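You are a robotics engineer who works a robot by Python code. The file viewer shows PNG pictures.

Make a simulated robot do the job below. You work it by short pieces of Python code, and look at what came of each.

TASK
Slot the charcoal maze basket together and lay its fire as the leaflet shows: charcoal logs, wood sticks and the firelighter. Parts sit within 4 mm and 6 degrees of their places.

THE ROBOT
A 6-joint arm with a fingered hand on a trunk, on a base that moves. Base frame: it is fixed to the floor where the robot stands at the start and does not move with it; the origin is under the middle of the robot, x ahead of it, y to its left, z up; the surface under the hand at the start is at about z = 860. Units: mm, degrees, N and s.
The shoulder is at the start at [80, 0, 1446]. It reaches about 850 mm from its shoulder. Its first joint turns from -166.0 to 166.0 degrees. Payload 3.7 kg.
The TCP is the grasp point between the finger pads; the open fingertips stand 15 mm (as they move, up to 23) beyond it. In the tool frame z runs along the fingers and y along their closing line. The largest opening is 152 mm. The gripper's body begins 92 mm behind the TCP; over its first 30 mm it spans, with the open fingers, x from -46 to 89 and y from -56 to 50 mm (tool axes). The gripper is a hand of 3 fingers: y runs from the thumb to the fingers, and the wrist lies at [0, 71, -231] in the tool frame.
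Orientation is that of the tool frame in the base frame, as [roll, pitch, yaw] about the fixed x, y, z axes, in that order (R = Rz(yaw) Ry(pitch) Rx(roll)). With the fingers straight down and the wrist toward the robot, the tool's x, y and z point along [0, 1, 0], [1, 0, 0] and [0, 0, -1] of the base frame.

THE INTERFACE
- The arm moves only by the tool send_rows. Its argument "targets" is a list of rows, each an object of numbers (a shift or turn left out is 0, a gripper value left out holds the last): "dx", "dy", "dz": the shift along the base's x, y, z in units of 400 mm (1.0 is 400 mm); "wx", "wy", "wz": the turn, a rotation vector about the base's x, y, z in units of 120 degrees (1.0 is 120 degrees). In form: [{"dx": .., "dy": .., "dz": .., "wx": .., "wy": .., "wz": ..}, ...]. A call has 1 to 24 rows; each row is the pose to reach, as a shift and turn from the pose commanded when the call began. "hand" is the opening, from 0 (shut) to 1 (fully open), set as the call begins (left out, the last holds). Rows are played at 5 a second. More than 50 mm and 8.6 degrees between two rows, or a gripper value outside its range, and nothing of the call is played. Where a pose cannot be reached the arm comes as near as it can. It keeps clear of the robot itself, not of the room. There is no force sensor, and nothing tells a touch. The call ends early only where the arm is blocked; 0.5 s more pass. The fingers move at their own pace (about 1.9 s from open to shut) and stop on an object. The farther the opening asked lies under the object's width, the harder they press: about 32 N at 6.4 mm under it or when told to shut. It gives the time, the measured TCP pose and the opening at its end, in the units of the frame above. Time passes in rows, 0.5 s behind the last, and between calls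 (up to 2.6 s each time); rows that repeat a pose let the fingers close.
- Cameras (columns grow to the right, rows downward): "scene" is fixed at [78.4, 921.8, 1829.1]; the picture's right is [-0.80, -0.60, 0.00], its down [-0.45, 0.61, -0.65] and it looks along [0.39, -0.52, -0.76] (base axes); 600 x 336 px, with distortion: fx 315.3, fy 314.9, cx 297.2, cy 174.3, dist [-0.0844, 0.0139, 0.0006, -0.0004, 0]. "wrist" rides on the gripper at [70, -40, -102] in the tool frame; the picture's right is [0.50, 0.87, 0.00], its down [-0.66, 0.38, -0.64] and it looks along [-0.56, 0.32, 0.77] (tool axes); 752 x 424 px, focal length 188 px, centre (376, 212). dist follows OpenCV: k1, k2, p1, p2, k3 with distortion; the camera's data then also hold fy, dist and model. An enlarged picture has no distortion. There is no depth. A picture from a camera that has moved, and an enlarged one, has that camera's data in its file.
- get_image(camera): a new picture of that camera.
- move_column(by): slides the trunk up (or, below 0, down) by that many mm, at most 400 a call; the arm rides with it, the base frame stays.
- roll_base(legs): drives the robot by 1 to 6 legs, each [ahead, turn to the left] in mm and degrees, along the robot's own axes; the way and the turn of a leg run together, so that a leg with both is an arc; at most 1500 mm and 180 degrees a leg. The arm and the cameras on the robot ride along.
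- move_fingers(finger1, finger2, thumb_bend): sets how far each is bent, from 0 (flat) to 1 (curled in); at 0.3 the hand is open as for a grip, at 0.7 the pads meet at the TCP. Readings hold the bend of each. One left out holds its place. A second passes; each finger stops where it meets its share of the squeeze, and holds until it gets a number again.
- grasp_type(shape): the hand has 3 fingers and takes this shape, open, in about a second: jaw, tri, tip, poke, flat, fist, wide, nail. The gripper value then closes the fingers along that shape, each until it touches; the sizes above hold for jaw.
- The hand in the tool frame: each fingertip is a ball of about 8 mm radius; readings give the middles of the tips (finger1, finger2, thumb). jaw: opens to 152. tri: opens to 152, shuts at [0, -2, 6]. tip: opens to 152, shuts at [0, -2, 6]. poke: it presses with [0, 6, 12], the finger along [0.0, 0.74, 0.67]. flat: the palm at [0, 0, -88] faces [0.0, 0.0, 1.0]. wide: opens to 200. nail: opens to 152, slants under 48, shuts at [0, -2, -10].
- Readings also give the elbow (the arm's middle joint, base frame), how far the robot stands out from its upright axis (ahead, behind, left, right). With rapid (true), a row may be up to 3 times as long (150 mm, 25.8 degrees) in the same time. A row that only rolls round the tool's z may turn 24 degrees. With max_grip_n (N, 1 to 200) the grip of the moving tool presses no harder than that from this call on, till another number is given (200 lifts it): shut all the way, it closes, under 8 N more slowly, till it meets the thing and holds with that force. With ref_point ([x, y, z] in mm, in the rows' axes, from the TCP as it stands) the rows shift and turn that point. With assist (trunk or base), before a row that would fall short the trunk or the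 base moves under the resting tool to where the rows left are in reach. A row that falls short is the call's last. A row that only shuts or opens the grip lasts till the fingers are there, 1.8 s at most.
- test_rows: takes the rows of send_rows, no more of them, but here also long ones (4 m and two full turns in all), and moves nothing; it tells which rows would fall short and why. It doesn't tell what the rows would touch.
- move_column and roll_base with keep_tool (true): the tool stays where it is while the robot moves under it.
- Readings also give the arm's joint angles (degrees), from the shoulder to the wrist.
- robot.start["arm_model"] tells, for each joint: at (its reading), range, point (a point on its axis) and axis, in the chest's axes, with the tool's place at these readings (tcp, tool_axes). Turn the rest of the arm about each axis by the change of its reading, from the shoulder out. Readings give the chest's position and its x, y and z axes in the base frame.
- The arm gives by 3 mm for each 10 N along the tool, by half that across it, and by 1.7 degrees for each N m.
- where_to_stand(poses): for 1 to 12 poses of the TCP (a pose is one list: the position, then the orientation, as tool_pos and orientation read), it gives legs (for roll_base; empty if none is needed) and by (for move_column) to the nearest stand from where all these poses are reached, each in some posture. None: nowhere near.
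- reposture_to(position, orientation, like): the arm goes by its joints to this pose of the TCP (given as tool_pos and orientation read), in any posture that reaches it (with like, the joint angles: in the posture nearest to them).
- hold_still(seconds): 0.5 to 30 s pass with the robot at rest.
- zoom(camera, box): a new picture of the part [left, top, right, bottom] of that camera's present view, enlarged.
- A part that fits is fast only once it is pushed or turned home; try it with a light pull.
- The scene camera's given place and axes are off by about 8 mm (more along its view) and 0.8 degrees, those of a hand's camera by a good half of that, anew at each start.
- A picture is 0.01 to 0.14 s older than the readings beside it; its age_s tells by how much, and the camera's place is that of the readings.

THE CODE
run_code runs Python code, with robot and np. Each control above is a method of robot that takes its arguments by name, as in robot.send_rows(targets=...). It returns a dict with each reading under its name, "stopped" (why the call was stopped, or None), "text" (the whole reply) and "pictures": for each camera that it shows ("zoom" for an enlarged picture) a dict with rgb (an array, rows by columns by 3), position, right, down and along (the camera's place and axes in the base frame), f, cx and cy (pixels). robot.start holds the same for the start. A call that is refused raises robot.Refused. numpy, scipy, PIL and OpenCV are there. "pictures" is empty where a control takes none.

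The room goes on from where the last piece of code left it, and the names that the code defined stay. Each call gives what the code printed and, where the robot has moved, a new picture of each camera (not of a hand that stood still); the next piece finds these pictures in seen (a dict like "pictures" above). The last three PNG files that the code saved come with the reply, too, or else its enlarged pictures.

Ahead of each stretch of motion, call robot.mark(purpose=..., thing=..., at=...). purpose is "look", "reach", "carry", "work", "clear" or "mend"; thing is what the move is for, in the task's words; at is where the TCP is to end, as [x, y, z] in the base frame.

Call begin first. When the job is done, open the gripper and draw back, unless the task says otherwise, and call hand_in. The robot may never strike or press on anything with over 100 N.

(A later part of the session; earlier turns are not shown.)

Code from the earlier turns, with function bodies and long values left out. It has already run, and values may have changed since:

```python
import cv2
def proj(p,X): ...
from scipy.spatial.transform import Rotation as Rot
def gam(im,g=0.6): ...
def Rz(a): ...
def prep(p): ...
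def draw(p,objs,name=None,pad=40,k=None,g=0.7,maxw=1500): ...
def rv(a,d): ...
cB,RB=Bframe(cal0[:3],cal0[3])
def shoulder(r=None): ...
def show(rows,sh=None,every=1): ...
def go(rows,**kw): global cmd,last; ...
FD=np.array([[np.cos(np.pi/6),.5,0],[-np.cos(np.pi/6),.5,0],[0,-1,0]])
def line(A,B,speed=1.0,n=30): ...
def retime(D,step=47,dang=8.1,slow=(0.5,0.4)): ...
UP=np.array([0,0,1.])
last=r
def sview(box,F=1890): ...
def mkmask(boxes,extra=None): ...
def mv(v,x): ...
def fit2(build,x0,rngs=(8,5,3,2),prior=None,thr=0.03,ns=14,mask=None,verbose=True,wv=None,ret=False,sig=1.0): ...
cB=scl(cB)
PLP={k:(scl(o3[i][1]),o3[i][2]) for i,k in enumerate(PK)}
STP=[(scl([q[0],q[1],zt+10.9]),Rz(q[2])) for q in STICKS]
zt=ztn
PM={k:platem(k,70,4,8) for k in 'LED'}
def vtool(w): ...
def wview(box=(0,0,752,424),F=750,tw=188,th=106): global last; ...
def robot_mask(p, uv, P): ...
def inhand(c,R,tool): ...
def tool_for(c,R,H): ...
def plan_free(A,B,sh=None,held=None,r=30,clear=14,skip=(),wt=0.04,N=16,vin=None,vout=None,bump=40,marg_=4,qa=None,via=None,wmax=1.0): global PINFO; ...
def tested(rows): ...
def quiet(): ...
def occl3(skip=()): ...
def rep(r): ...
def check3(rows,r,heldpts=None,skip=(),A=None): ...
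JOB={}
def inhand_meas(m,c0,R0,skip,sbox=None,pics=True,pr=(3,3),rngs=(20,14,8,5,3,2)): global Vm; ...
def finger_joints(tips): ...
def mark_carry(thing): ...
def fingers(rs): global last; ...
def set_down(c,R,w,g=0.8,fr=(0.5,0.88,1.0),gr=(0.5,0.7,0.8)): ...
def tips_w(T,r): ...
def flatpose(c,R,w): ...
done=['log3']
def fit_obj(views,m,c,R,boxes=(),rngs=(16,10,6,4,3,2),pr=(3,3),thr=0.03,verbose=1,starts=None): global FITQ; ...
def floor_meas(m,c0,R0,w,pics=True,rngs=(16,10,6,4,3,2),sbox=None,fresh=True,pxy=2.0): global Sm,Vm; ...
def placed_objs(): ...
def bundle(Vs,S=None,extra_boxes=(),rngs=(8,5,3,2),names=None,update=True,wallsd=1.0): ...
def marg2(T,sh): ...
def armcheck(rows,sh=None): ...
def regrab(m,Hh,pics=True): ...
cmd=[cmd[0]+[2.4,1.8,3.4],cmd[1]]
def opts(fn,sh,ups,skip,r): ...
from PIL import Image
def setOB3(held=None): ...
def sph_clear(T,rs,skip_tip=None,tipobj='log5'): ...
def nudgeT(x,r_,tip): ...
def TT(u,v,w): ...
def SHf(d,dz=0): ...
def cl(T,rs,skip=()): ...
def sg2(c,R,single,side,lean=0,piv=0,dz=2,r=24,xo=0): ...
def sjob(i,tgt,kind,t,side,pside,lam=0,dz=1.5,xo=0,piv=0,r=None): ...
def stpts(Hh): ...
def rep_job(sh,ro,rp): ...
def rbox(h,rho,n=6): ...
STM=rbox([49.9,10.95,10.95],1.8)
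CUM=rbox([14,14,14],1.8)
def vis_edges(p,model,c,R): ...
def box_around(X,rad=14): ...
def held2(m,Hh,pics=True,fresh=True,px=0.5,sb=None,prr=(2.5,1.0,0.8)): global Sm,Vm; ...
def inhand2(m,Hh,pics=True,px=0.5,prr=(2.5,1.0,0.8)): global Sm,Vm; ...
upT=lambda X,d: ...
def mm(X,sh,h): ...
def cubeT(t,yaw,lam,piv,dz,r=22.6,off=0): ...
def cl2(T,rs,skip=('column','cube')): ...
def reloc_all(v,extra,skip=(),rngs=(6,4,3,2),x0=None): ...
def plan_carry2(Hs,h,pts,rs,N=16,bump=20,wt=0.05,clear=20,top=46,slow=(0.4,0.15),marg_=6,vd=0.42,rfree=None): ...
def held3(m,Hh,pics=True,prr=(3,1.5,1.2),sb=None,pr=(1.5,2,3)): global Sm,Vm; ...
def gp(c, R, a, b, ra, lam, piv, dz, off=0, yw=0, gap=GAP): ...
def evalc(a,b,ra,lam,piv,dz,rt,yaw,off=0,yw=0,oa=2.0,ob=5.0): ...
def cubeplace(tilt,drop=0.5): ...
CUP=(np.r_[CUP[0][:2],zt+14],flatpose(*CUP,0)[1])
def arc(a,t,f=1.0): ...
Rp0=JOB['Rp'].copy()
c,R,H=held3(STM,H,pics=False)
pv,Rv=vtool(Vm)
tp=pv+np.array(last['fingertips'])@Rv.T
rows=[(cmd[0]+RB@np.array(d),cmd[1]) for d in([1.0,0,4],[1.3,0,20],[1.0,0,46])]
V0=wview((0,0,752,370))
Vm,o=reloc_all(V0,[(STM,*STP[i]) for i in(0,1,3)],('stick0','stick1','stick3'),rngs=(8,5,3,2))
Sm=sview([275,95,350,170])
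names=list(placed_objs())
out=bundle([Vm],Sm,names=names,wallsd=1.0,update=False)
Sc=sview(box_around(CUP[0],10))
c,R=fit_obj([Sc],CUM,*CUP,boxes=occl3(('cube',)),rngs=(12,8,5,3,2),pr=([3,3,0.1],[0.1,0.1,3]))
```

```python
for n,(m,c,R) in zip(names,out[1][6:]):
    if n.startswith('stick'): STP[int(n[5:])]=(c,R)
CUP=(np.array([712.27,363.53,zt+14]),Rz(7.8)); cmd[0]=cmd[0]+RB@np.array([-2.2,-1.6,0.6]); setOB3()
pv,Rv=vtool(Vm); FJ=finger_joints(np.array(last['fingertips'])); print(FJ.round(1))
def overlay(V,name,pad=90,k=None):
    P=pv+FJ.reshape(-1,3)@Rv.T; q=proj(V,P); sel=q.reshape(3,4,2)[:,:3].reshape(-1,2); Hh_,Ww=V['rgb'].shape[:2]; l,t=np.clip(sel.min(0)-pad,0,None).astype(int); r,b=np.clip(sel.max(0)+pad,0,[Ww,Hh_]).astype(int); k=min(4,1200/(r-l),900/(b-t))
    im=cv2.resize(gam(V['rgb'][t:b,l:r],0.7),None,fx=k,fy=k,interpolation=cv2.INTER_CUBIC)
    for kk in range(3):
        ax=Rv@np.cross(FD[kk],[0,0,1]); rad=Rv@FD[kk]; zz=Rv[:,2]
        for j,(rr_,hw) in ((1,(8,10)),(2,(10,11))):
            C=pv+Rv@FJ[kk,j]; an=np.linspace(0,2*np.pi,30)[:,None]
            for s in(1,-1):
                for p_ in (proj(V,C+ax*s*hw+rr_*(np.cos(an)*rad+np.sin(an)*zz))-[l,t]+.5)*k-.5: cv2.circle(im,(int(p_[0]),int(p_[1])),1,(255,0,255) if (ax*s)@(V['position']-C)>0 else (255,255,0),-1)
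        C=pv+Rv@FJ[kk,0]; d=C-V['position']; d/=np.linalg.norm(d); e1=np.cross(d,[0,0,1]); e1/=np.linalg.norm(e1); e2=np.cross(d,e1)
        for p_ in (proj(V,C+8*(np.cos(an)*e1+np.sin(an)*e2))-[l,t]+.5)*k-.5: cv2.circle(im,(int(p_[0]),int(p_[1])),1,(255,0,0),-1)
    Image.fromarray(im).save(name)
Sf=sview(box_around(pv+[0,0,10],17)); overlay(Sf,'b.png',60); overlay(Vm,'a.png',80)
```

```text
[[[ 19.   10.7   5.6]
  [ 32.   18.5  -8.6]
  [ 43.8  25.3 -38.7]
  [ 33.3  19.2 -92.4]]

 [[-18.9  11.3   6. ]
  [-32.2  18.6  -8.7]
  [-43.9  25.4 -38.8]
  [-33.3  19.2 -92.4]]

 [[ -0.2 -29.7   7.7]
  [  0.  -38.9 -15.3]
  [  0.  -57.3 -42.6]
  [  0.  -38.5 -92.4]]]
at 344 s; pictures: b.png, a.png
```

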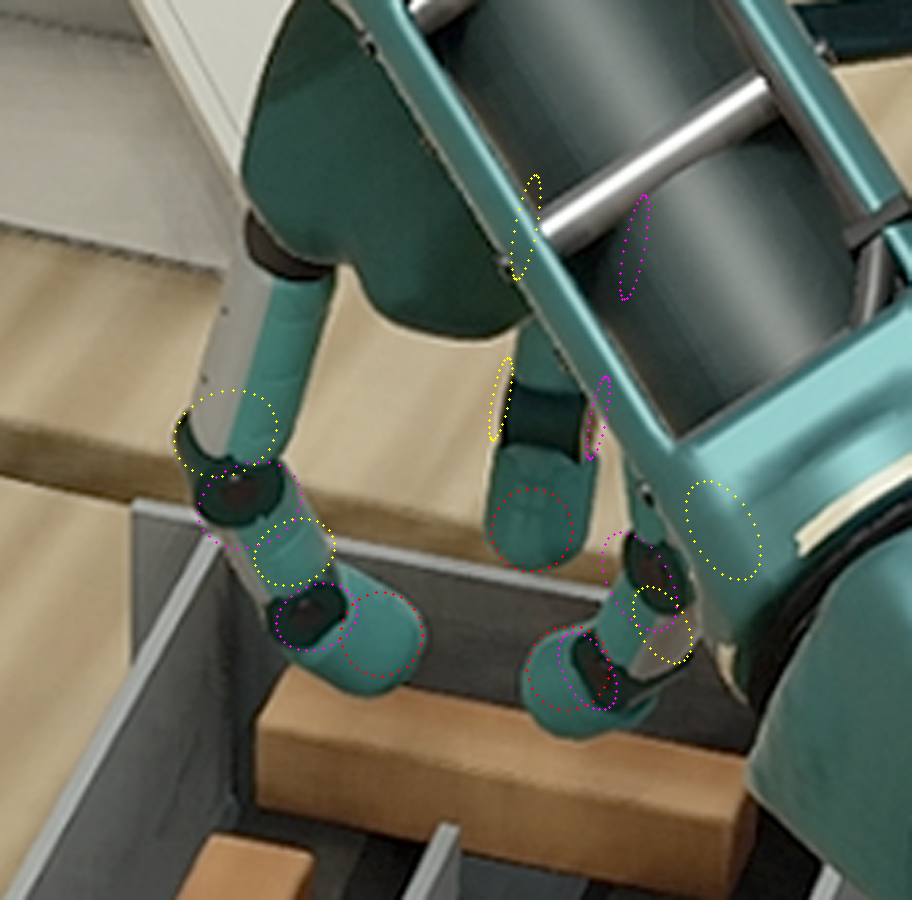

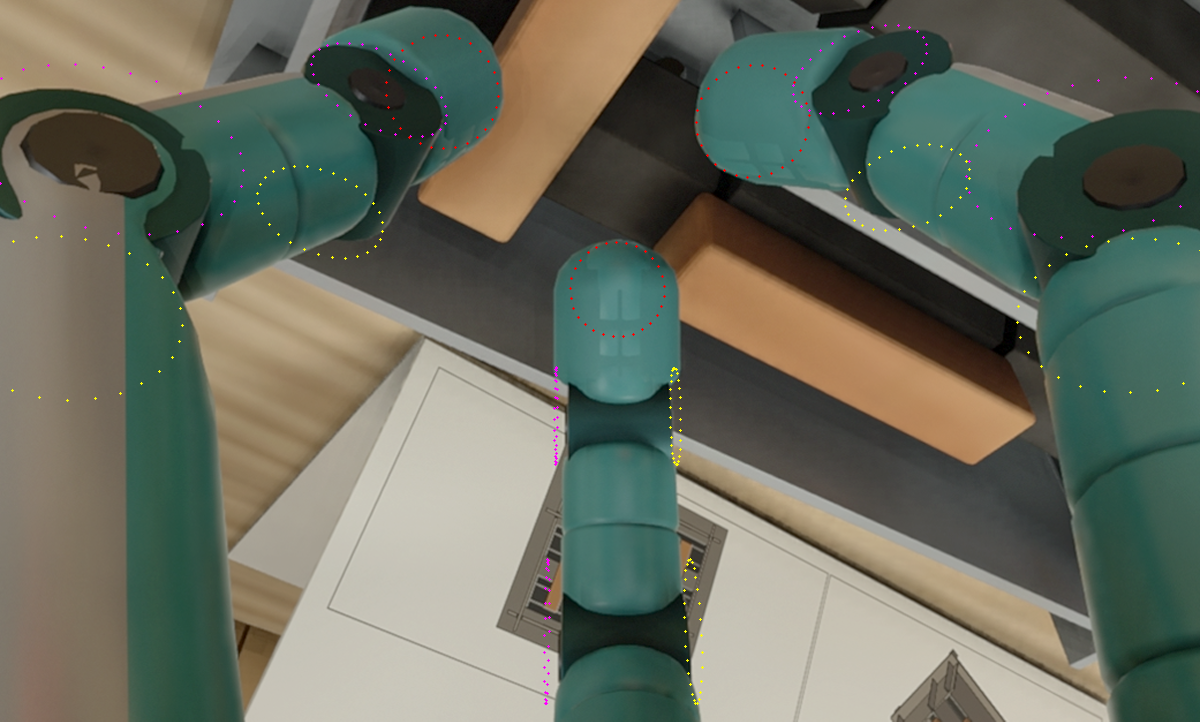

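```python
Rcu=CUP[1]@Rz(270); CUP=(CUP[0],Rcu)
Gc,_=gp(CUP[0],Rcu,1,2,23.1,-12,3,4.0); JOB.clear()
c_,R_=cubeplace(8)
JOB.update(name='cube',t=0,kind='pinch',G=Gc,H0=inhand(*CUP,Gc),u=-100.3,v=74,w=54,Rp=RB.copy())
setOB3(); Tp=tool_for(c_,R_,JOB['H0']); print('pick',cl2(Gc,56)[:3],marg2(Gc,shoulder()),'place',cl2(Tp,[56,24.5,27.5])[:4],marg2(Tp,shoulder()))
print('tips open',((np.array([Gc[0]+Gc[1]@(FD[k]*56+[0,0,6]) for k in range(3)])-CUP[0])@Rcu).round(1).tolist())
D=plan_free(tuple(cmd),upT(Gc,36),r=56,clear=20,vin=-UP,N=16,bump=12,wt=0.05,marg_=6)
rows=retime(D+line(upT(Gc,36),Gc,0.42),slow=(0.5,0.12),dang=8.45,step=49); print(len(rows)); check3(rows,56); check3(rows[:3],30); show(rows,every=2); tested(rows); armcheck(rows); print([round(marg2(x,shoulder())[0]) for x in rows])
```

```text
pick [(4.0, 'table', 2, 0), (39.5, 'leaflet', 2, 1), (54.7, 'leafstand', 2, 16)] (np.float64(20.039511238614807), np.float64(-88.97765370184767)) place [(-0.5, 'E1', 1, 16), (3.9, 'stick3', 0, 0), (4.3, 'stick1', 2, 16), (6.6, 'log6', 2, 1)] (np.float64(23.49365067866856), np.float64(-146.3153833773383))
tips open [[0.8, -66.1, 18.0], [-48.6, 16.1, 3.1], [48.3, 16.1, -2.0]]
free: {'len': 476.5, 'rot': 25.0, 'tilt': 12.4, 'clear': 8.8, 'ends': 8.8, 'mid': 20.1, 'jm': 7.9}
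14
clear: 25L1 27L1 32L1 33L1 33L1 34E1 26E1 30E1 49cube 36cube 32cube 23table 11table 4table
clear: 27D1 29D1 31L1
0 [726. -62. 992.] T [ 277. -248.] yaw 109 tilt 3 (array([  10.,    7.,  108.,  -33.,  -85., -134.]), 30)
2 [739.  30. 997.] T [ 314. -163.] yaw 113 tilt 2 (array([  -5.,    7.,  109.,  -36.,  -95., -128.]), 20)
4 [747. 123. 995.] T [345. -74.] yaw 117 tilt 4 (array([ -20.,   10.,  105.,  -39., -102., -121.]), 13)
6 [739. 215. 979.] T [361.  16.] yaw 121 tilt 7 (array([ -33.,   13.,   97.,  -38., -106., -112.]), 9)
8 [719. 303. 952.] T [364. 106.] yaw 125 tilt 9 (array([ -45.,   18.,   85.,  -35., -107., -101.]), 8)
10 [702. 362. 923.] T [364. 168.] yaw 128 tilt 12 (array([ -51.,   23.,   71.,  -32., -103.,  -93.]), 12)
12 [702. 362. 894.] T [364. 168.] yaw 128 tilt 12 (array([-51.,  24.,  63., -31., -97., -90.]), 18)
13 [702. 362. 886.] T [364. 168.] yaw 128 tilt 12 (array([-51.,  24.,  61., -31., -95., -89.]), 20)
arm clear 126 leaflet
[30, 24, 20, 16, 13, 10, 9, 8, 8, 10, 12, 16, 18, 20]
at 344 s; pictures: scene, wrist
```

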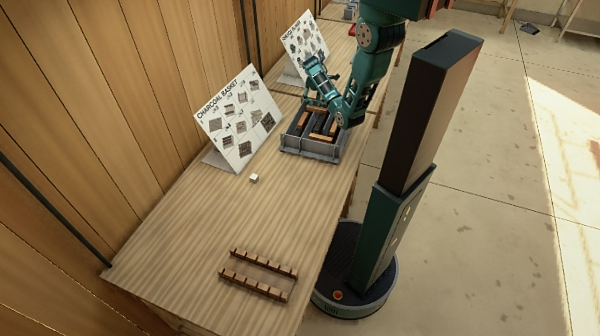

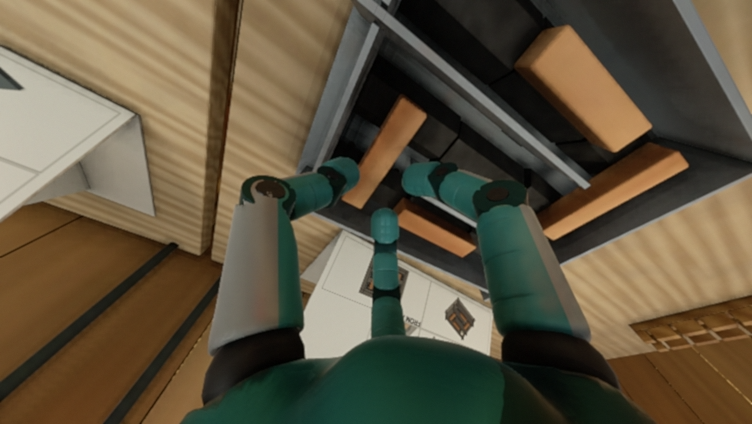

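```python
rows=retime(D+line(upT(Gc,36),upT(Gc,14),0.45),slow=(0.5,0.15),dang=8.45,step=49); tested(rows)
robot.mark(purpose='reach',thing='firelighter',at=Gc[0].tolist())
go(rows,hand=(2*56-16)/152)
V0=wview((0,0,752,370)); pt,Rt=V0['tool']
c,R=fit_obj([V0],CUM,*CUP,boxes=occl3(('cube',)),rngs=(14,8,5,3,2),pr=([3,3,1.2],[0.3,0.3,2])); Hh=inhand(c,R,(pt,Rt))
print('via reading',Rcu.T@(c-CUP[0]),'via cmd',Rcu.T@(cmd[0]+cmd[1]@Hh[0]-CUP[0]),np.degrees(Rot.from_matrix(cmd[1]@Hh[1]@CUP[1].T).as_rotvec()),'reading-cmd',pt-cmd[0]); draw(V0,[(CUM,c,R)],'a.png',pad=150,maxw=900)
```

```text
t 347.4 pos [706.4 361.  901.2] err [ 4.02 -0.73  0.75] rot [-0.17  0.08 -0.08] w 96.4 stop None
  r [55.63 57.04 56.1 ] z [6.2 6.4 6.3] q [-51.  24.  64. -31. -97. -91.]
obj corr [-0.25 -0.5  -0.53  0.09  0.16  0.94] score 58 n 63 inl 1.00
via reading [-0.25 -0.5  -0.53] via cmd [-0.75 -3.74 -0.92] [ 0.35 -0.25  0.89] reading-cmd [3.37 0.03 0.41]
at 347 s; pictures: scene, wrist, a.png
```

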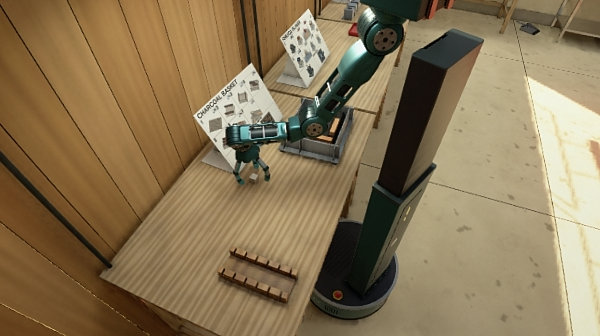

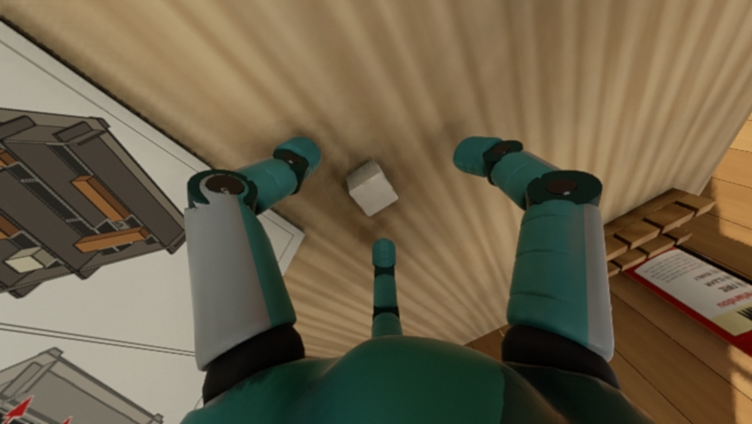

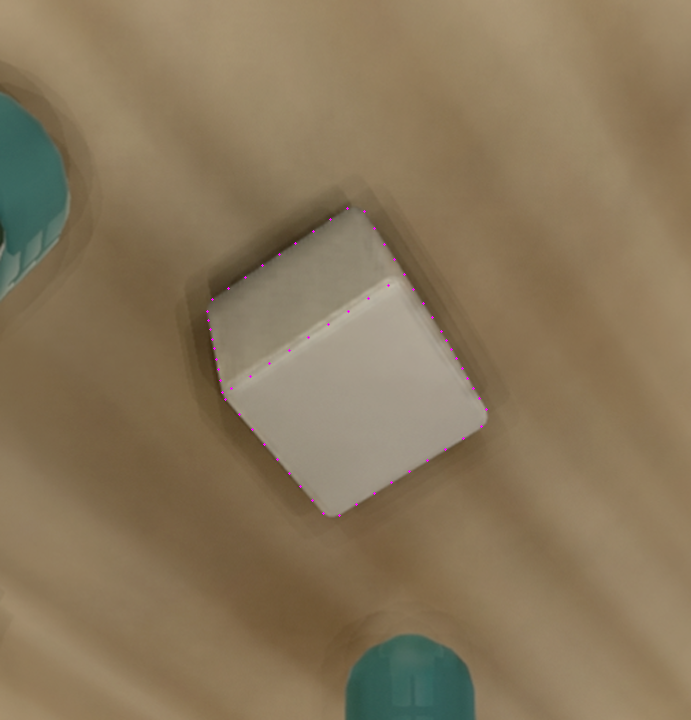

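```python
cmd[0]=cmd[0]+Rcu@np.array([0.6,2.9,0.7])
T=(Gc[0]+Rcu@np.array([0,-0.8,0]),Rz(0.7)@Gc[1]); rows=[(cmd[0]+(T[0]-cmd[0])*[1,1,f],T[1]) for f in(0.5,0.88,1)]; tested(rows); go(rows)
H=inhand_meas(CUM,*CUP,('cube',),pr=([3,3,1.2],[0.3,0.3,2]),rngs=(12,8,5,3,2))
print('tips when closed, cube frame',np.array([H[1].T@(FD[k]*23.1+[0,0,6]-H[0]) for k in(1,2)]))
```

```text
t 348.3 pos [701.6 361.1 886.4] err [ 0.02 -0.52 -0.05] rot [-0.1  -0.   -0.28] w 96.4 stop None
  r [55.63 57.04 56.1 ] z [6.2 6.4 6.3] q [-51.  24.  61. -31. -95. -89.]
obj corr [-0.98 -1.53  1.06  0.06  0.08  0.85] score 64 n 78 inl 0.97
in hand - plan [-1.23 -0.36 -0.07] (object axes [-0.31  1.23 -0.18] ) rot [0.18 0.21 0.42]
tips when closed, cube frame [[-19.69  -1.07   5.15]
 [ 20.28  -1.36   3.21]]
at 348 s; pictures: scene, wrist, a.png
```

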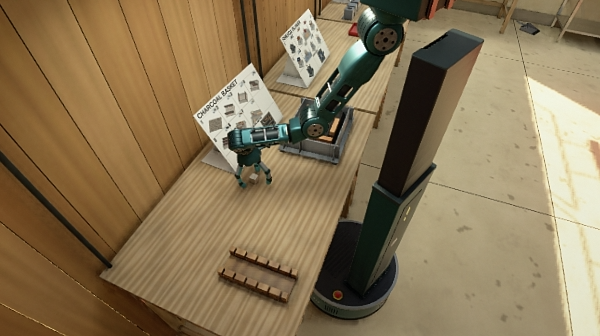

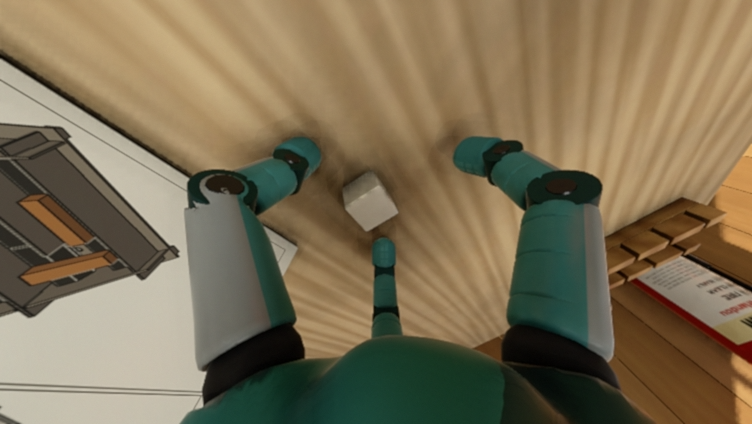

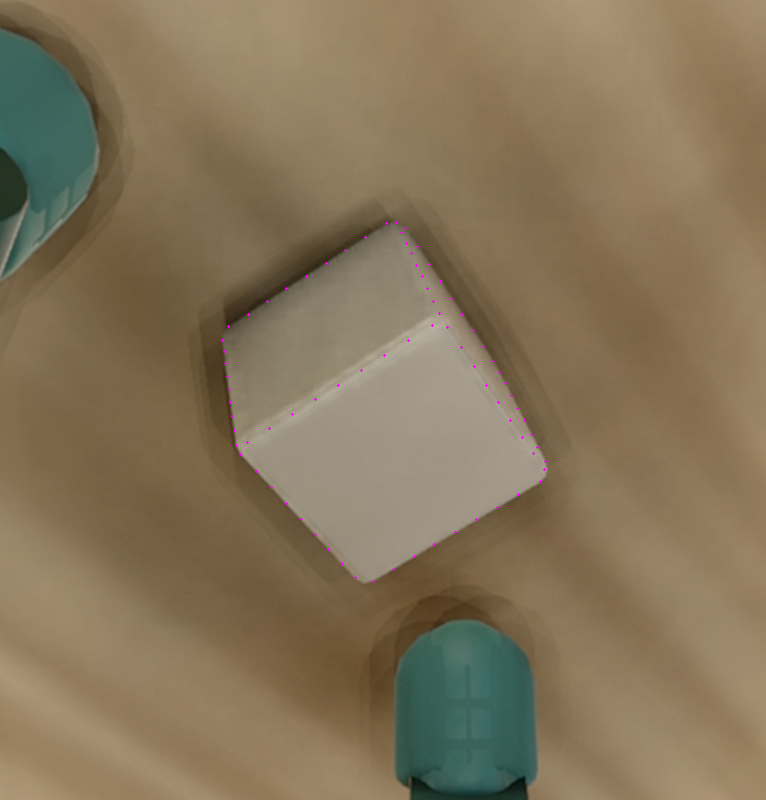

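```python
fingers([56,19.3,18.5]); rn=(np.array(last['fingertips'])*FD).sum(1); print(rn)
H=inhand2(CUM,H,prr=(2,2,2.5),px=1.0)
```

```text
t 349.6 pos [701.6 361.1 886.6] err [ 0.02 -0.52  0.15] rot [-0.1  -0.   -0.28] w 55.3 stop None
  r [57.91 32.48 20.2 ] z [7.  8.2 6.9] q [-51.  24.  61. -31. -95. -89.]
  bend [0.44, 0.57, 0.64]
[57.91 32.48 20.2 ]
obj corr [ 0.53 -1.02 -0.21 -0.06  0.43 -3.31] score 36 n 39 inl 1.00
moved in the grip [-4.49 -1.02 -0.21] rot [ 0.12  0.65 -2.89]
tips in object frame [[8.8, -67.7, 19.0], [-23.6, 3.2, 4.6], [22.3, -0.5, 4.0]]
at 350 s; pictures: scene, wrist, a.png, b.png
```

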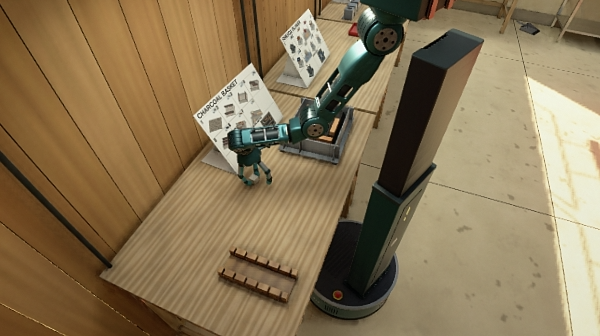

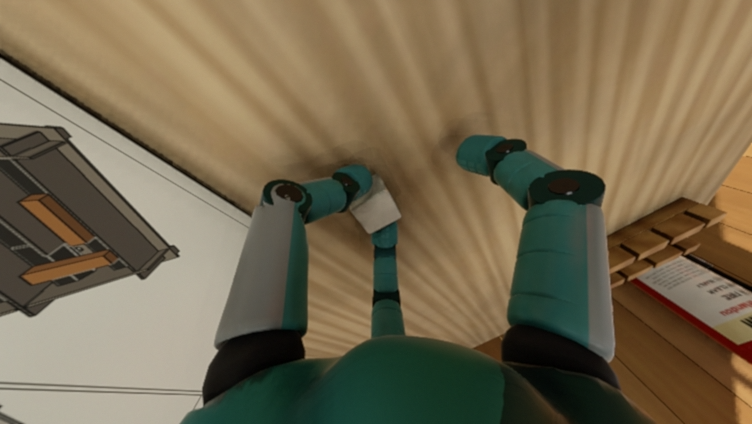

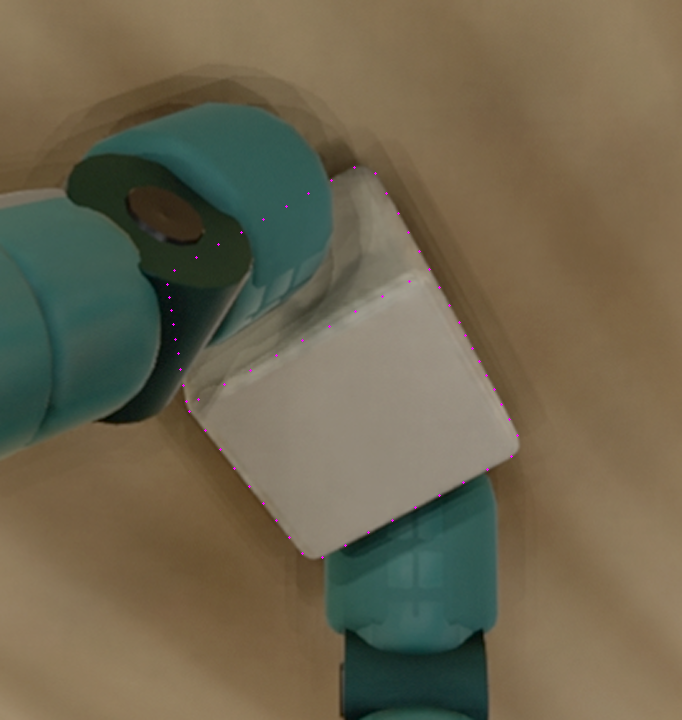

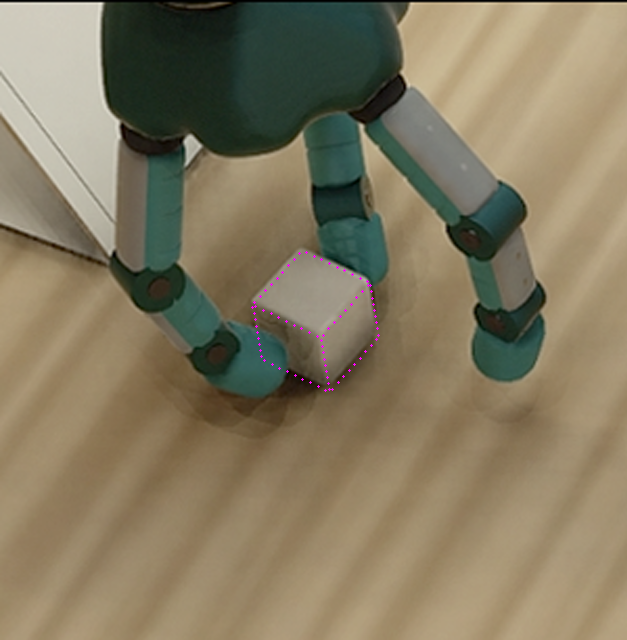

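```python
last=robot.hold_still(seconds=0.5); rep(last); print(last['bend'])
H=inhand2(CUM,H,prr=(3,3,4),px=1.0)
```

```text
t 350.2 pos [701.5 361.2 886.7] err [-0.08 -0.42  0.25] rot [-0.1  -0.   -0.28] w 56.0 stop None
  r [57.91 25.5  22.2 ] z [7.  8.3 6.9] q [-51.  24.  61. -31. -95. -89.]
[0.44, 0.61, 0.64]
obj corr [-0.34 -0.77  0.35 -0.05  1.55  4.68] score 41 n 52 inl 0.94
moved in the grip [ 2.96 -0.77  0.35] rot [0.13 2.19 1.79]
tips in object frame [[-0.2, -67.2, 18.7], [-20.3, 2.6, 4.2], [20.9, -0.3, 3.9]]
at 350 s; pictures: scene, wrist, a.png, b.png
```

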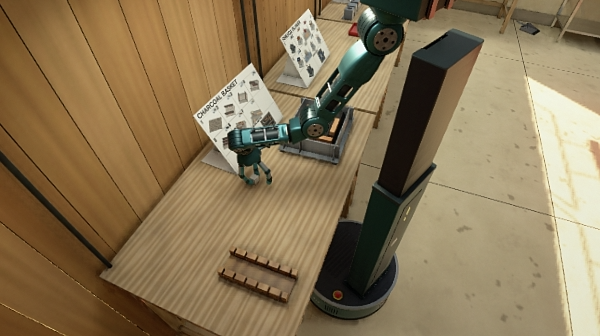

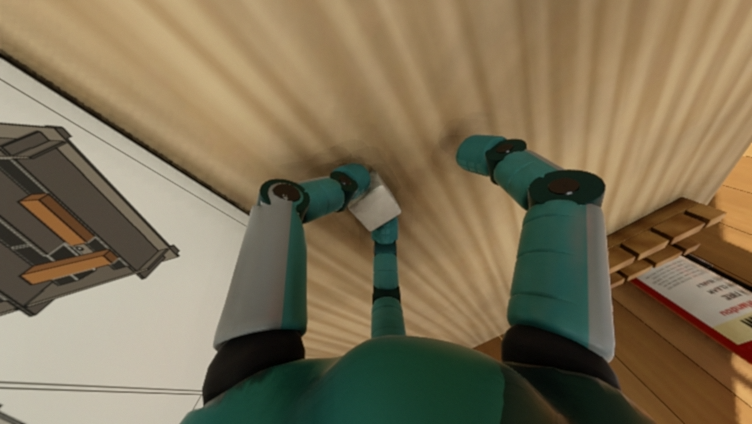

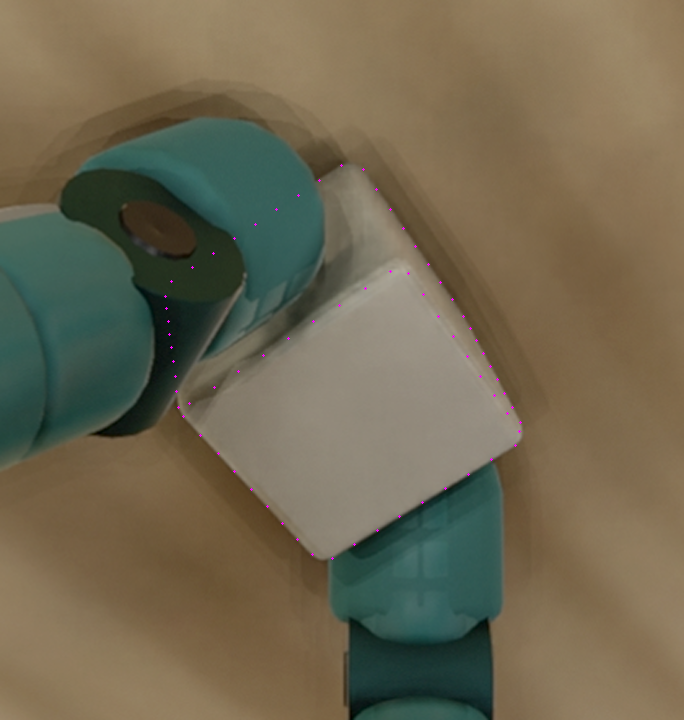

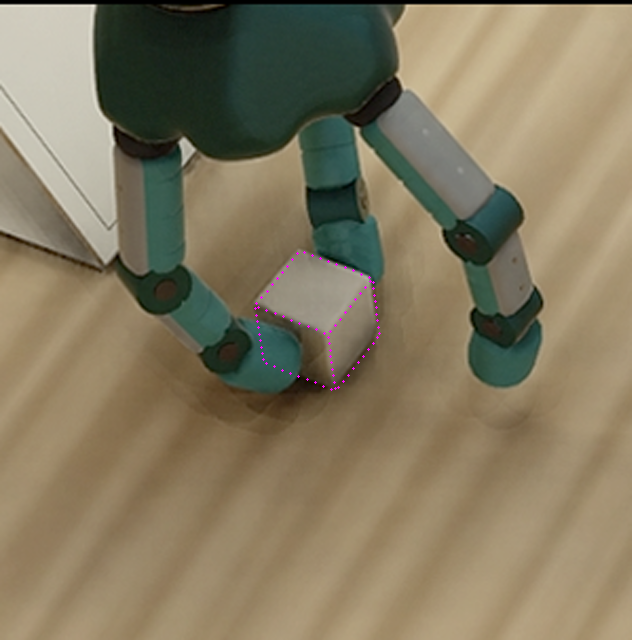

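```python
mark_carry('firelighter'); rows=retime(line(cmd,(cmd[0]+[0,0,30],cmd[1]),0.3),slow=(0.2,0.3)); tested(rows); go(rows)
H=inhand2(CUM,H,prr=(4,3,3),px=0.7)
```

```text
t 351.2 pos [701.1 360.6 914.4] err [-0.48 -1.02 -2.05] rot [-0.1  -0.   -0.28] w 54.6 stop None
  r [57.91 26.23 20.2 ] z [7.  7.9 6. ] q [ -51.   23.   69.  -32. -101.  -93.]
obj corr [-0.36 -0.16  0.38 -0.48 -2.14 -2.81] score 31 n 33 inl 1.00
moved in the grip [-1.22 -0.16  0.38] rot [-0.37  0.05 -1.01]
tips in object frame [[5.0, -67.0, 17.6], [-19.7, 2.1, 4.5], [20.6, -0.1, 3.0]]
at 351 s; pictures: scene, wrist, a.png, b.png
```

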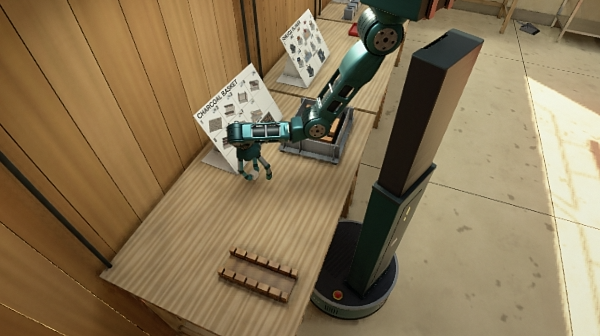

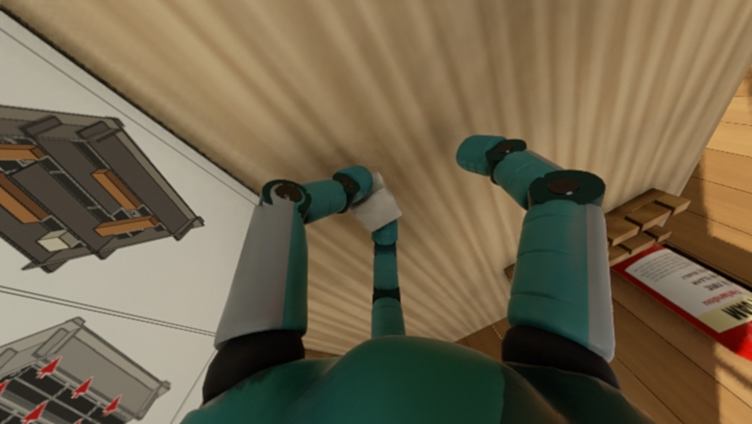

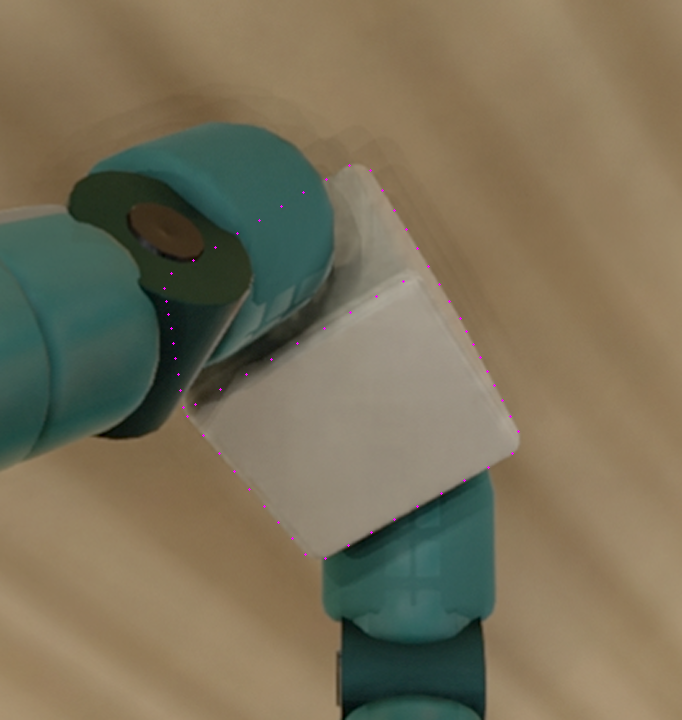

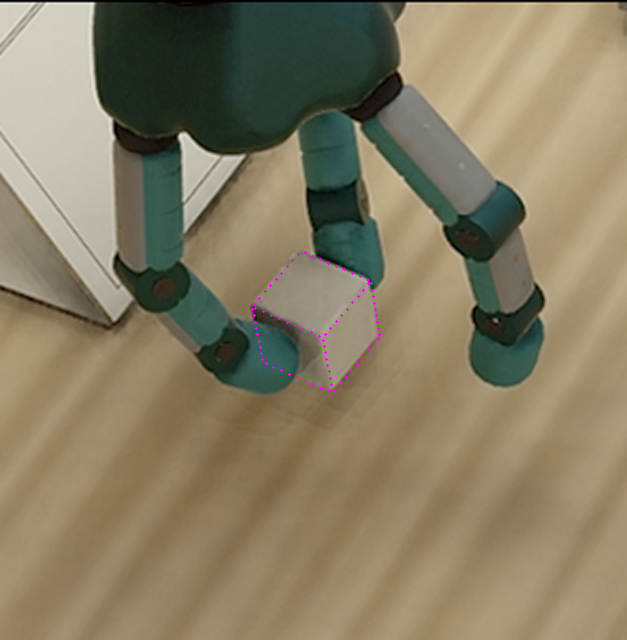

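```python
rsH=np.array([57.9,26.2,20.5]); setOB3('cube')
for tl in(5,7,9,11):
    c_,R_=cubeplace(tl); Tp=tool_for(c_,R_,H); print(tl,(RB.T@(c_-cB)).round(1),tips_w(Tp,rsH).round(1).tolist(),'hold',cl2(Tp,rsH)[:2],'open',cl2(Tp,[57.9,28,25.5])[:4])
c_,R_=cubeplace(8); JOB['Rp']=R_; JOB['u'],JOB['v'],JOB['w']=RB.T@(c_-cB)+[1.5,-0.8,0]
cpts=H[0]+np.array([[x,y,z] for x in(-14,14) for y in(-14,14) for z in(-14,14)])@H[1].T
rows=plan_carry2(H,15,cpts,rsH,N=14,slow=(0.4,0.15),top=48,rfree=45); show(rows); tested(rows); armcheck(rows); print([round(marg2(x,shoulder())[0]) for x in rows])
```

```text
5 [-99.   74.   55.5] [[-92.5, 7.0, 72.6], [-118.2, 76.1, 61.7], [-78.0, 74.0, 56.7]] hold [(-2.7, 'E1', 1, 16), (2.7, 'stick3', 0, 0)] open [(-3.1, 'E1', 1, 16), (2.7, 'stick3', 0, 0), (5.2, 'stick1', 2, 16), (7.3, 'log6', 2, 1)]
7 [-98.5  74.   55.9] [[-91.4, 7.0, 72.8], [-117.4, 76.1, 62.8], [-77.5, 74.0, 56.3]] hold [(-0.8, 'E1', 1, 16), (2.8, 'stick3', 0, 0)] open [(-1.1, 'E1', 1, 16), (2.8, 'stick3', 0, 0), (3.7, 'stick1', 2, 16), (6.7, 'log6', 2, 1)]
9 [-98.   74.   56.3] [[-90.2, 7.0, 72.9], [-116.7, 76.1, 63.8], [-76.9, 74.0, 56.0]] hold [(1.1, 'E1', 1, 16), (2.9, 'stick3', 0, 0)] open [(0.8, 'E1', 1, 16), (2.3, 'stick1', 2, 16), (2.9, 'stick3', 0, 0), (6.1, 'log6', 2, 1)]
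11 [-97.4  74.   56.6] [[-89.1, 7.0, 73.0], [-115.8, 76.1, 64.8], [-76.4, 74.0, 55.6]] hold [(3.0, 'stick3', 0, 0), (3.1, 'E1', 1, 16)] open [(0.9, 'stick1', 2, 16), (2.6, 'E1', 1, 3), (3.0, 'stick3', 0, 0), (5.5, 'log6', 2, 1)]
free: {'len': 309.9, 'rot': 12.6, 'tilt': 15.8, 'clear': 10.1, 'ends': 10.1, 'mid': 19.7, 'jm': 5.9}
10 rows
clear: 35h:table 55h:table 76h:table 49L1 32h:L1 30h:L1 30h:L1 22h:D1 16E1 10E1
0 [702. 348. 936.] T [360. 154.] yaw 130 tilt 13 (array([ -49.,   20.,   78.,  -31., -104.,  -99.]), 11)
1 [704. 311. 957.] T [352. 118.] yaw 132 tilt 13 (array([ -45.,   16.,   89.,  -32., -106., -107.]), 9)
2 [704. 268. 978.] T [341.  77.] yaw 133 tilt 13 (array([ -39.,   13.,   99.,  -31., -108., -117.]), 7)
3 [703. 224. 997.] T [329.  34.] yaw 134 tilt 14 (array([ -32.,   10.,  107.,  -30., -109., -126.]), 6)
4 [ 701.  177. 1006.] T [314. -10.] yaw 136 tilt 14 (array([ -24.,    8.,  112.,  -27., -108., -134.]), 7)
5 [ 697.  130. 1008.] T [298. -55.] yaw 137 tilt 15 (array([ -15.,    6.,  115.,  -24., -105., -143.]), 10)
6 [ 693.   93. 1004.] T [285. -89.] yaw 138 tilt 15 (array([  -7.,    5.,  116.,  -20., -103., -149.]), 12)
7 [692.  85. 987.] T [282. -97.] yaw 139 tilt 16 (array([  -5.,    4.,  113.,  -18.,  -98., -150.]), 17)
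8 [692.  85. 972.] T [282. -97.] yaw 139 tilt 16 (array([  -5.,    3.,  111.,  -18.,  -95., -149.]), 20)
9 [692.  85. 963.] T [282. -97.] yaw 139 tilt 16 (array([  -5.,    3.,  109.,  -18.,  -93., -149.]), 22)
arm clear 130 fat
[11, 9, 7, 6, 7, 10, 12, 17, 20, 22]
at 351 s; pictures: scene, wrist
```

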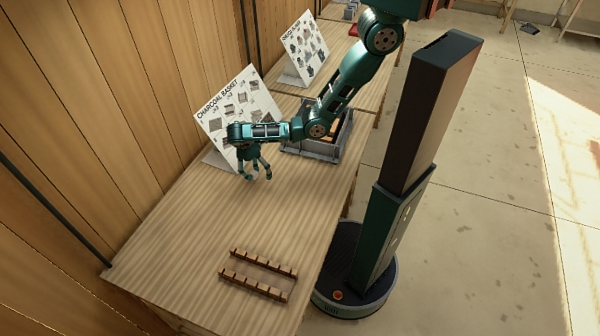

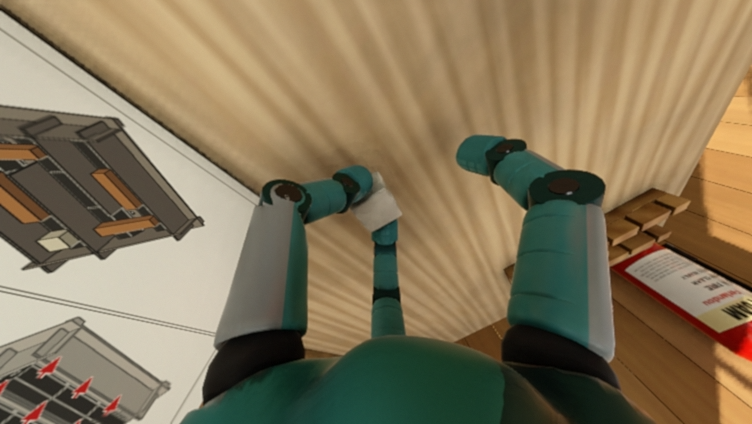

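```python
JOB['Rp']=rv(RB[:,0],-1.5)@R_
rows=plan_carry2(H,15,cpts,rsH,N=14,slow=(0.35,0.12),top=48,rfree=45,vd=0.36); tested(rows)
robot.mark(purpose='carry',thing='firelighter',at=(rows[-1][0]-[0,0,15]).tolist()); go(rows)
def held4(m,Hh,pics=True,prr=(3,2.5,2.5),pr=(1.5,1.5,3)):
    global Vm,Sm
    c0,R0=cmd[0]+cmd[1]@Hh[0],cmd[1]@Hh[1]; V=wview((0,0,752,370)); prep(V)
    o=[(PM[k[0]],*PLP[k]) for k in PLP]+[(STM,*STP[i]) for i in range(4)]; bx=occl3(('stick0','stick1','stick2','stick3','cube'))+[(c0,R0,np.full(3,15.))]
    x=fit2(lambda x:([mv(V,x)],o),np.zeros(6),rngs=(10,6,4,3,2),mask=mkmask(bx,robot_mask),prior=lambda x:np.r_[x[:3]/1.5,x[3:6]/0.15],ns=20); print('cam corr',x); Vm=mv(V,x)
    pv,Rv=vtool(Vm); c0,R0=pv+Rv@Hh[0],Rv@Hh[1]; tp=pv+np.array(last['fingertips'])@Rv.T
    Sm=sview(box_around(c0,17)); rg=(12,8,5,3,2)
    c,R=fit_obj([Vm,Sm],m,c0,R0,boxes=occl3(('cube',)),pr=(list(pr),list(prr)),starts=[(np.zeros(6),rg),(np.zeros(6),rg[2:])]+[(np.r_[0,0,a,0,0,0],rg[1:]) for a in(3,-3,-6)])
    Hn=inhand(c,R,(pv,Rv)); print('moved in the grip',Hh[1].T@(Hn[0]-Hh[0]),'vision-cmd',RB.T@(pv-cmd[0]))
    print('object uvw',RB.T@(c-cB),'rot from square',np.degrees(RB.T@Rot.from_matrix(R@RB.T).as_rotvec())); print('tips',((tp-cB)@RB).round(1).tolist())
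    if pics: draw(Vm,[(m,c,R)],'a.png',pad=220,maxw=1000,g=0.7); draw(Sm,[(m,c,R)],'b.png',pad=170,maxw=800,g=0.7)
    else: quiet()
    return c,R,Hn
c,R,H=held4(CUM,H)
```

```text
free: {'len': 310.1, 'rot': 12.7, 'tilt': 17.0, 'clear': 9.8, 'ends': 9.8, 'mid': 19.7, 'jm': 5.9}
11 rows
clear: 35h:table 52h:table 71h:table 56L1 38L1 30h:L1 30h:L1 29h:D1 20h:D1 14E1 10E1
t 353.8 pos [689.6  82.6 962. ] err [-2.63 -2.38 -1.21] rot [ 0.07  0.23 -0.23] w 54.3 stop None
  r [57.91 26.23 20.2 ] z [7.  7.9 6. ] q [  -5.    3.  108.  -18.  -94. -149.]
n 555 med 0.36 inl 0.84 sd 
cam corr [ 0.76 -0.63 -0.33  0.    0.15 -0.02]
obj corr [ 0.14  0.14  0.25  0.08 -0.26 -0.28] score 66 n 83 inl 0.94
moved in the grip [0.14 0.14 0.25] vision-cmd [ 0.72 -2.81 -1.18]
object uvw [-95.83  70.49  70.09] rot from square [-1.75  7.8  -0.58]
tips [[-89.5, 3.6, 87.9], [-115.0, 72.6, 75.1], [-75.5, 70.7, 69.9]]
at 354 s; pictures: scene, wrist, a.png, b.png
```

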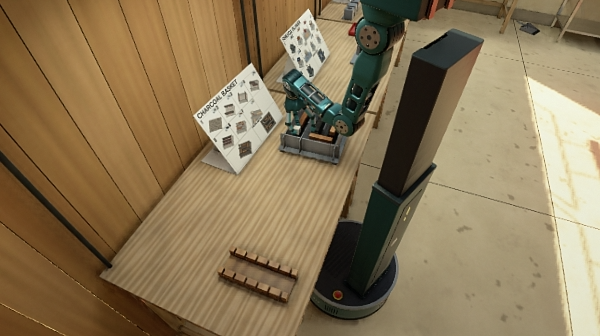

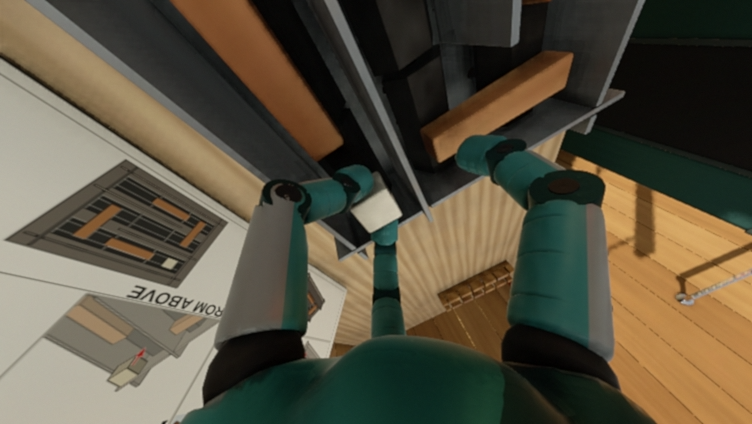

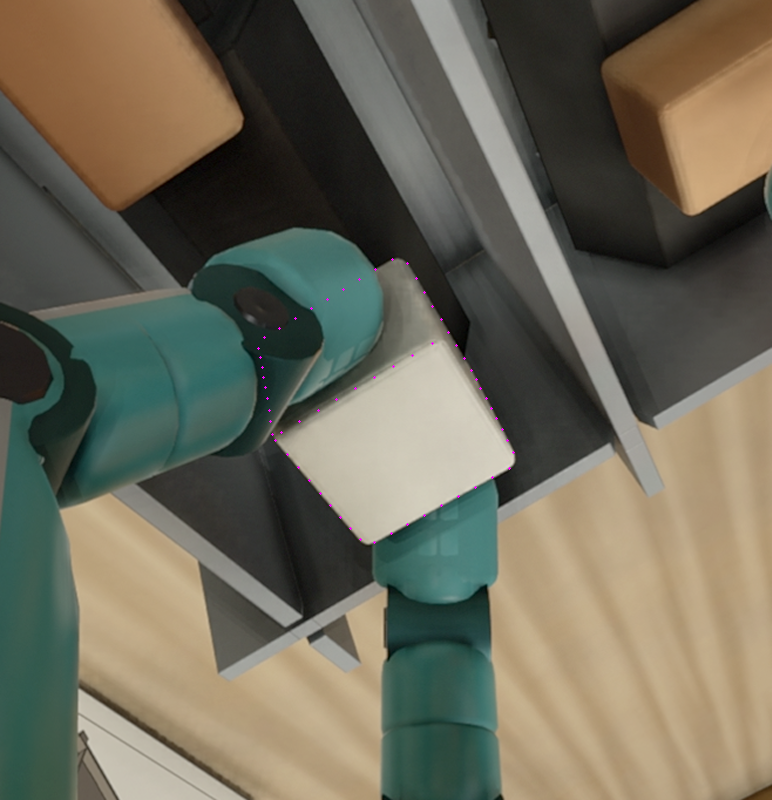

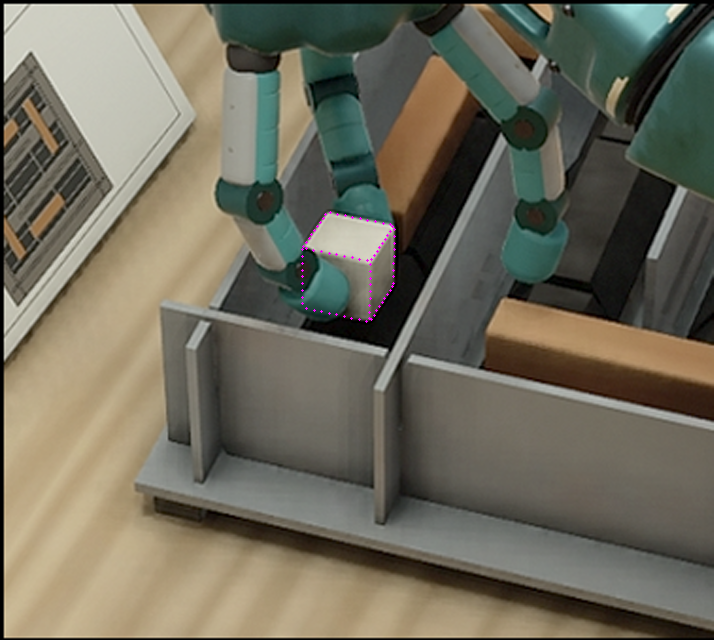

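```python
z=robot.zoom(camera='wrist',box=[0,150,240,295]); Z=z['pictures']['zoom']; Image.fromarray(Z['rgb']).resize((1504,int(Z['rgb'].shape[0]*1504/Z['rgb'].shape[1])),Image.LANCZOS).save('a.png'); print(Z['rgb'].shape)
```

```text
(424, 752, 3)
at 354 s; pictures: a.png
```

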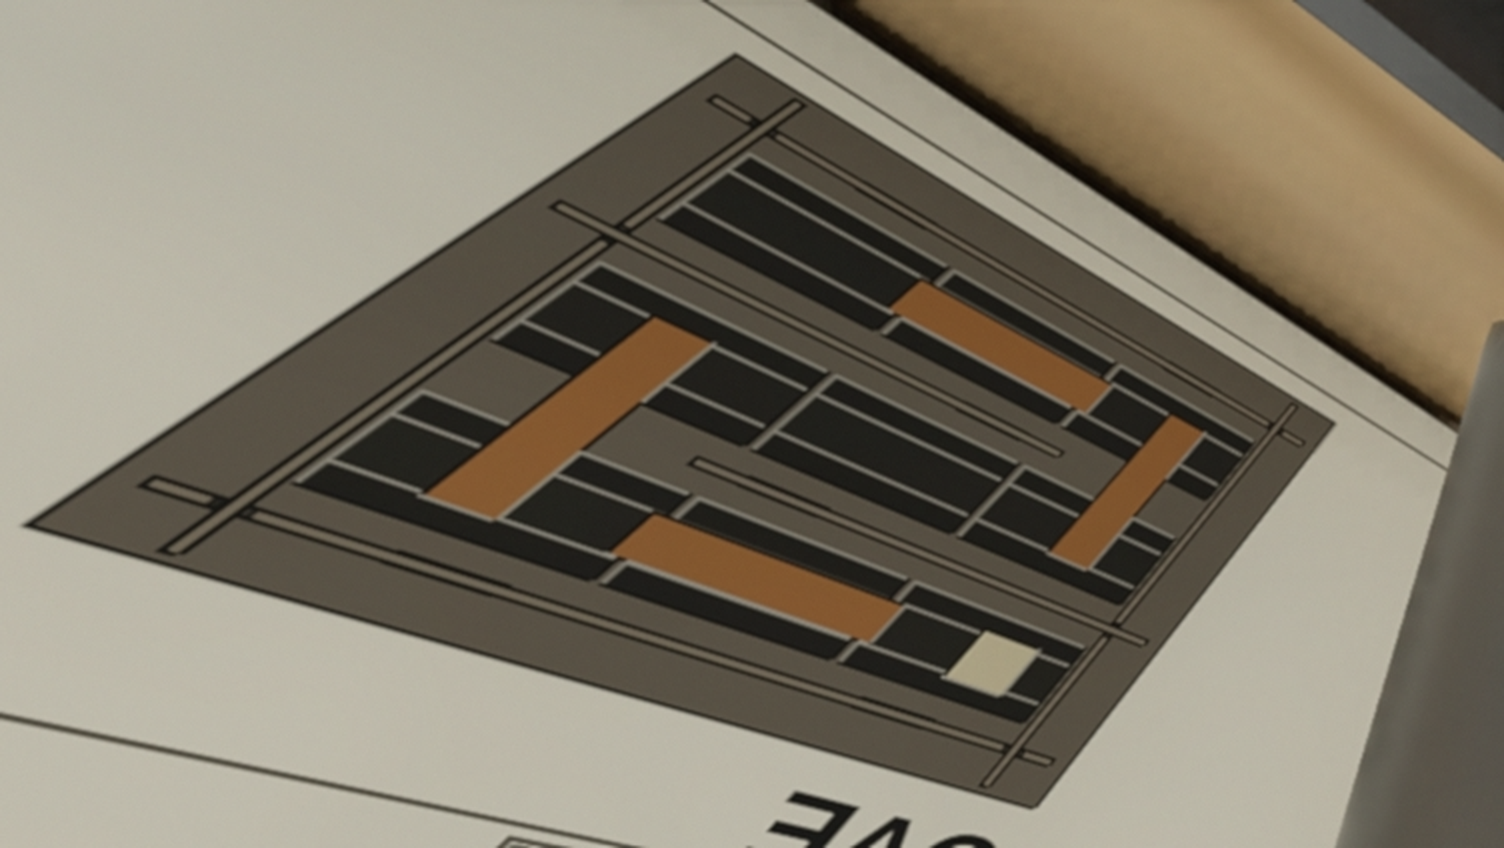

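```python
im2=np.array(Image.open('a.png'))
src=np.float32([[1035,807],[27,524],[736,55],[1335,423]]); kk=4.0
dst=np.float32([[(u+175)*kk,(145-v)*kk] for u,v in((-165,135),(165,135),(165,-135),(-165,-135))])
Hm=cv2.getPerspectiveTransform(src,dst); w2=cv2.warpPerspective(im2,Hm,(int(350*kk),int(290*kk)),flags=cv2.INTER_CUBIC); w2=gam(w2,0.75).copy()
def rect(u,v,a,b,col):
    for s in np.linspace(-1,1,int(max(a,b)/1.5)):
        for x,y in((u+s*a,v+b),(u+s*a,v-b),(u+a,v+s*b),(u-a,v+s*b)): cv2.circle(w2,(int(round((x+175)*kk)),int(round((145-y)*kk))),1,col,-1)
for u,v,a,b in((0,74,50,11),(0,-74,50,11),(95.3,37,11,50),(-95.3,-37,11,50),(-100.3,74,14,14)): rect(u,v,a,b,(255,0,255))
for u in(-89.2,0,89.2):
    for v in(-74,0,74): rect(u,v,43.1,23,(0,255,255))
for u,v,a,b in((0,111,157,2),(0,-111,157,2),(137.5,0,2,131),(-137.5,0,2,131)): rect(u,v,a,b,(255,255,0))
Image.fromarray(w2).save('b.png')
```

```text
at 354 s; pictures: b.png
```

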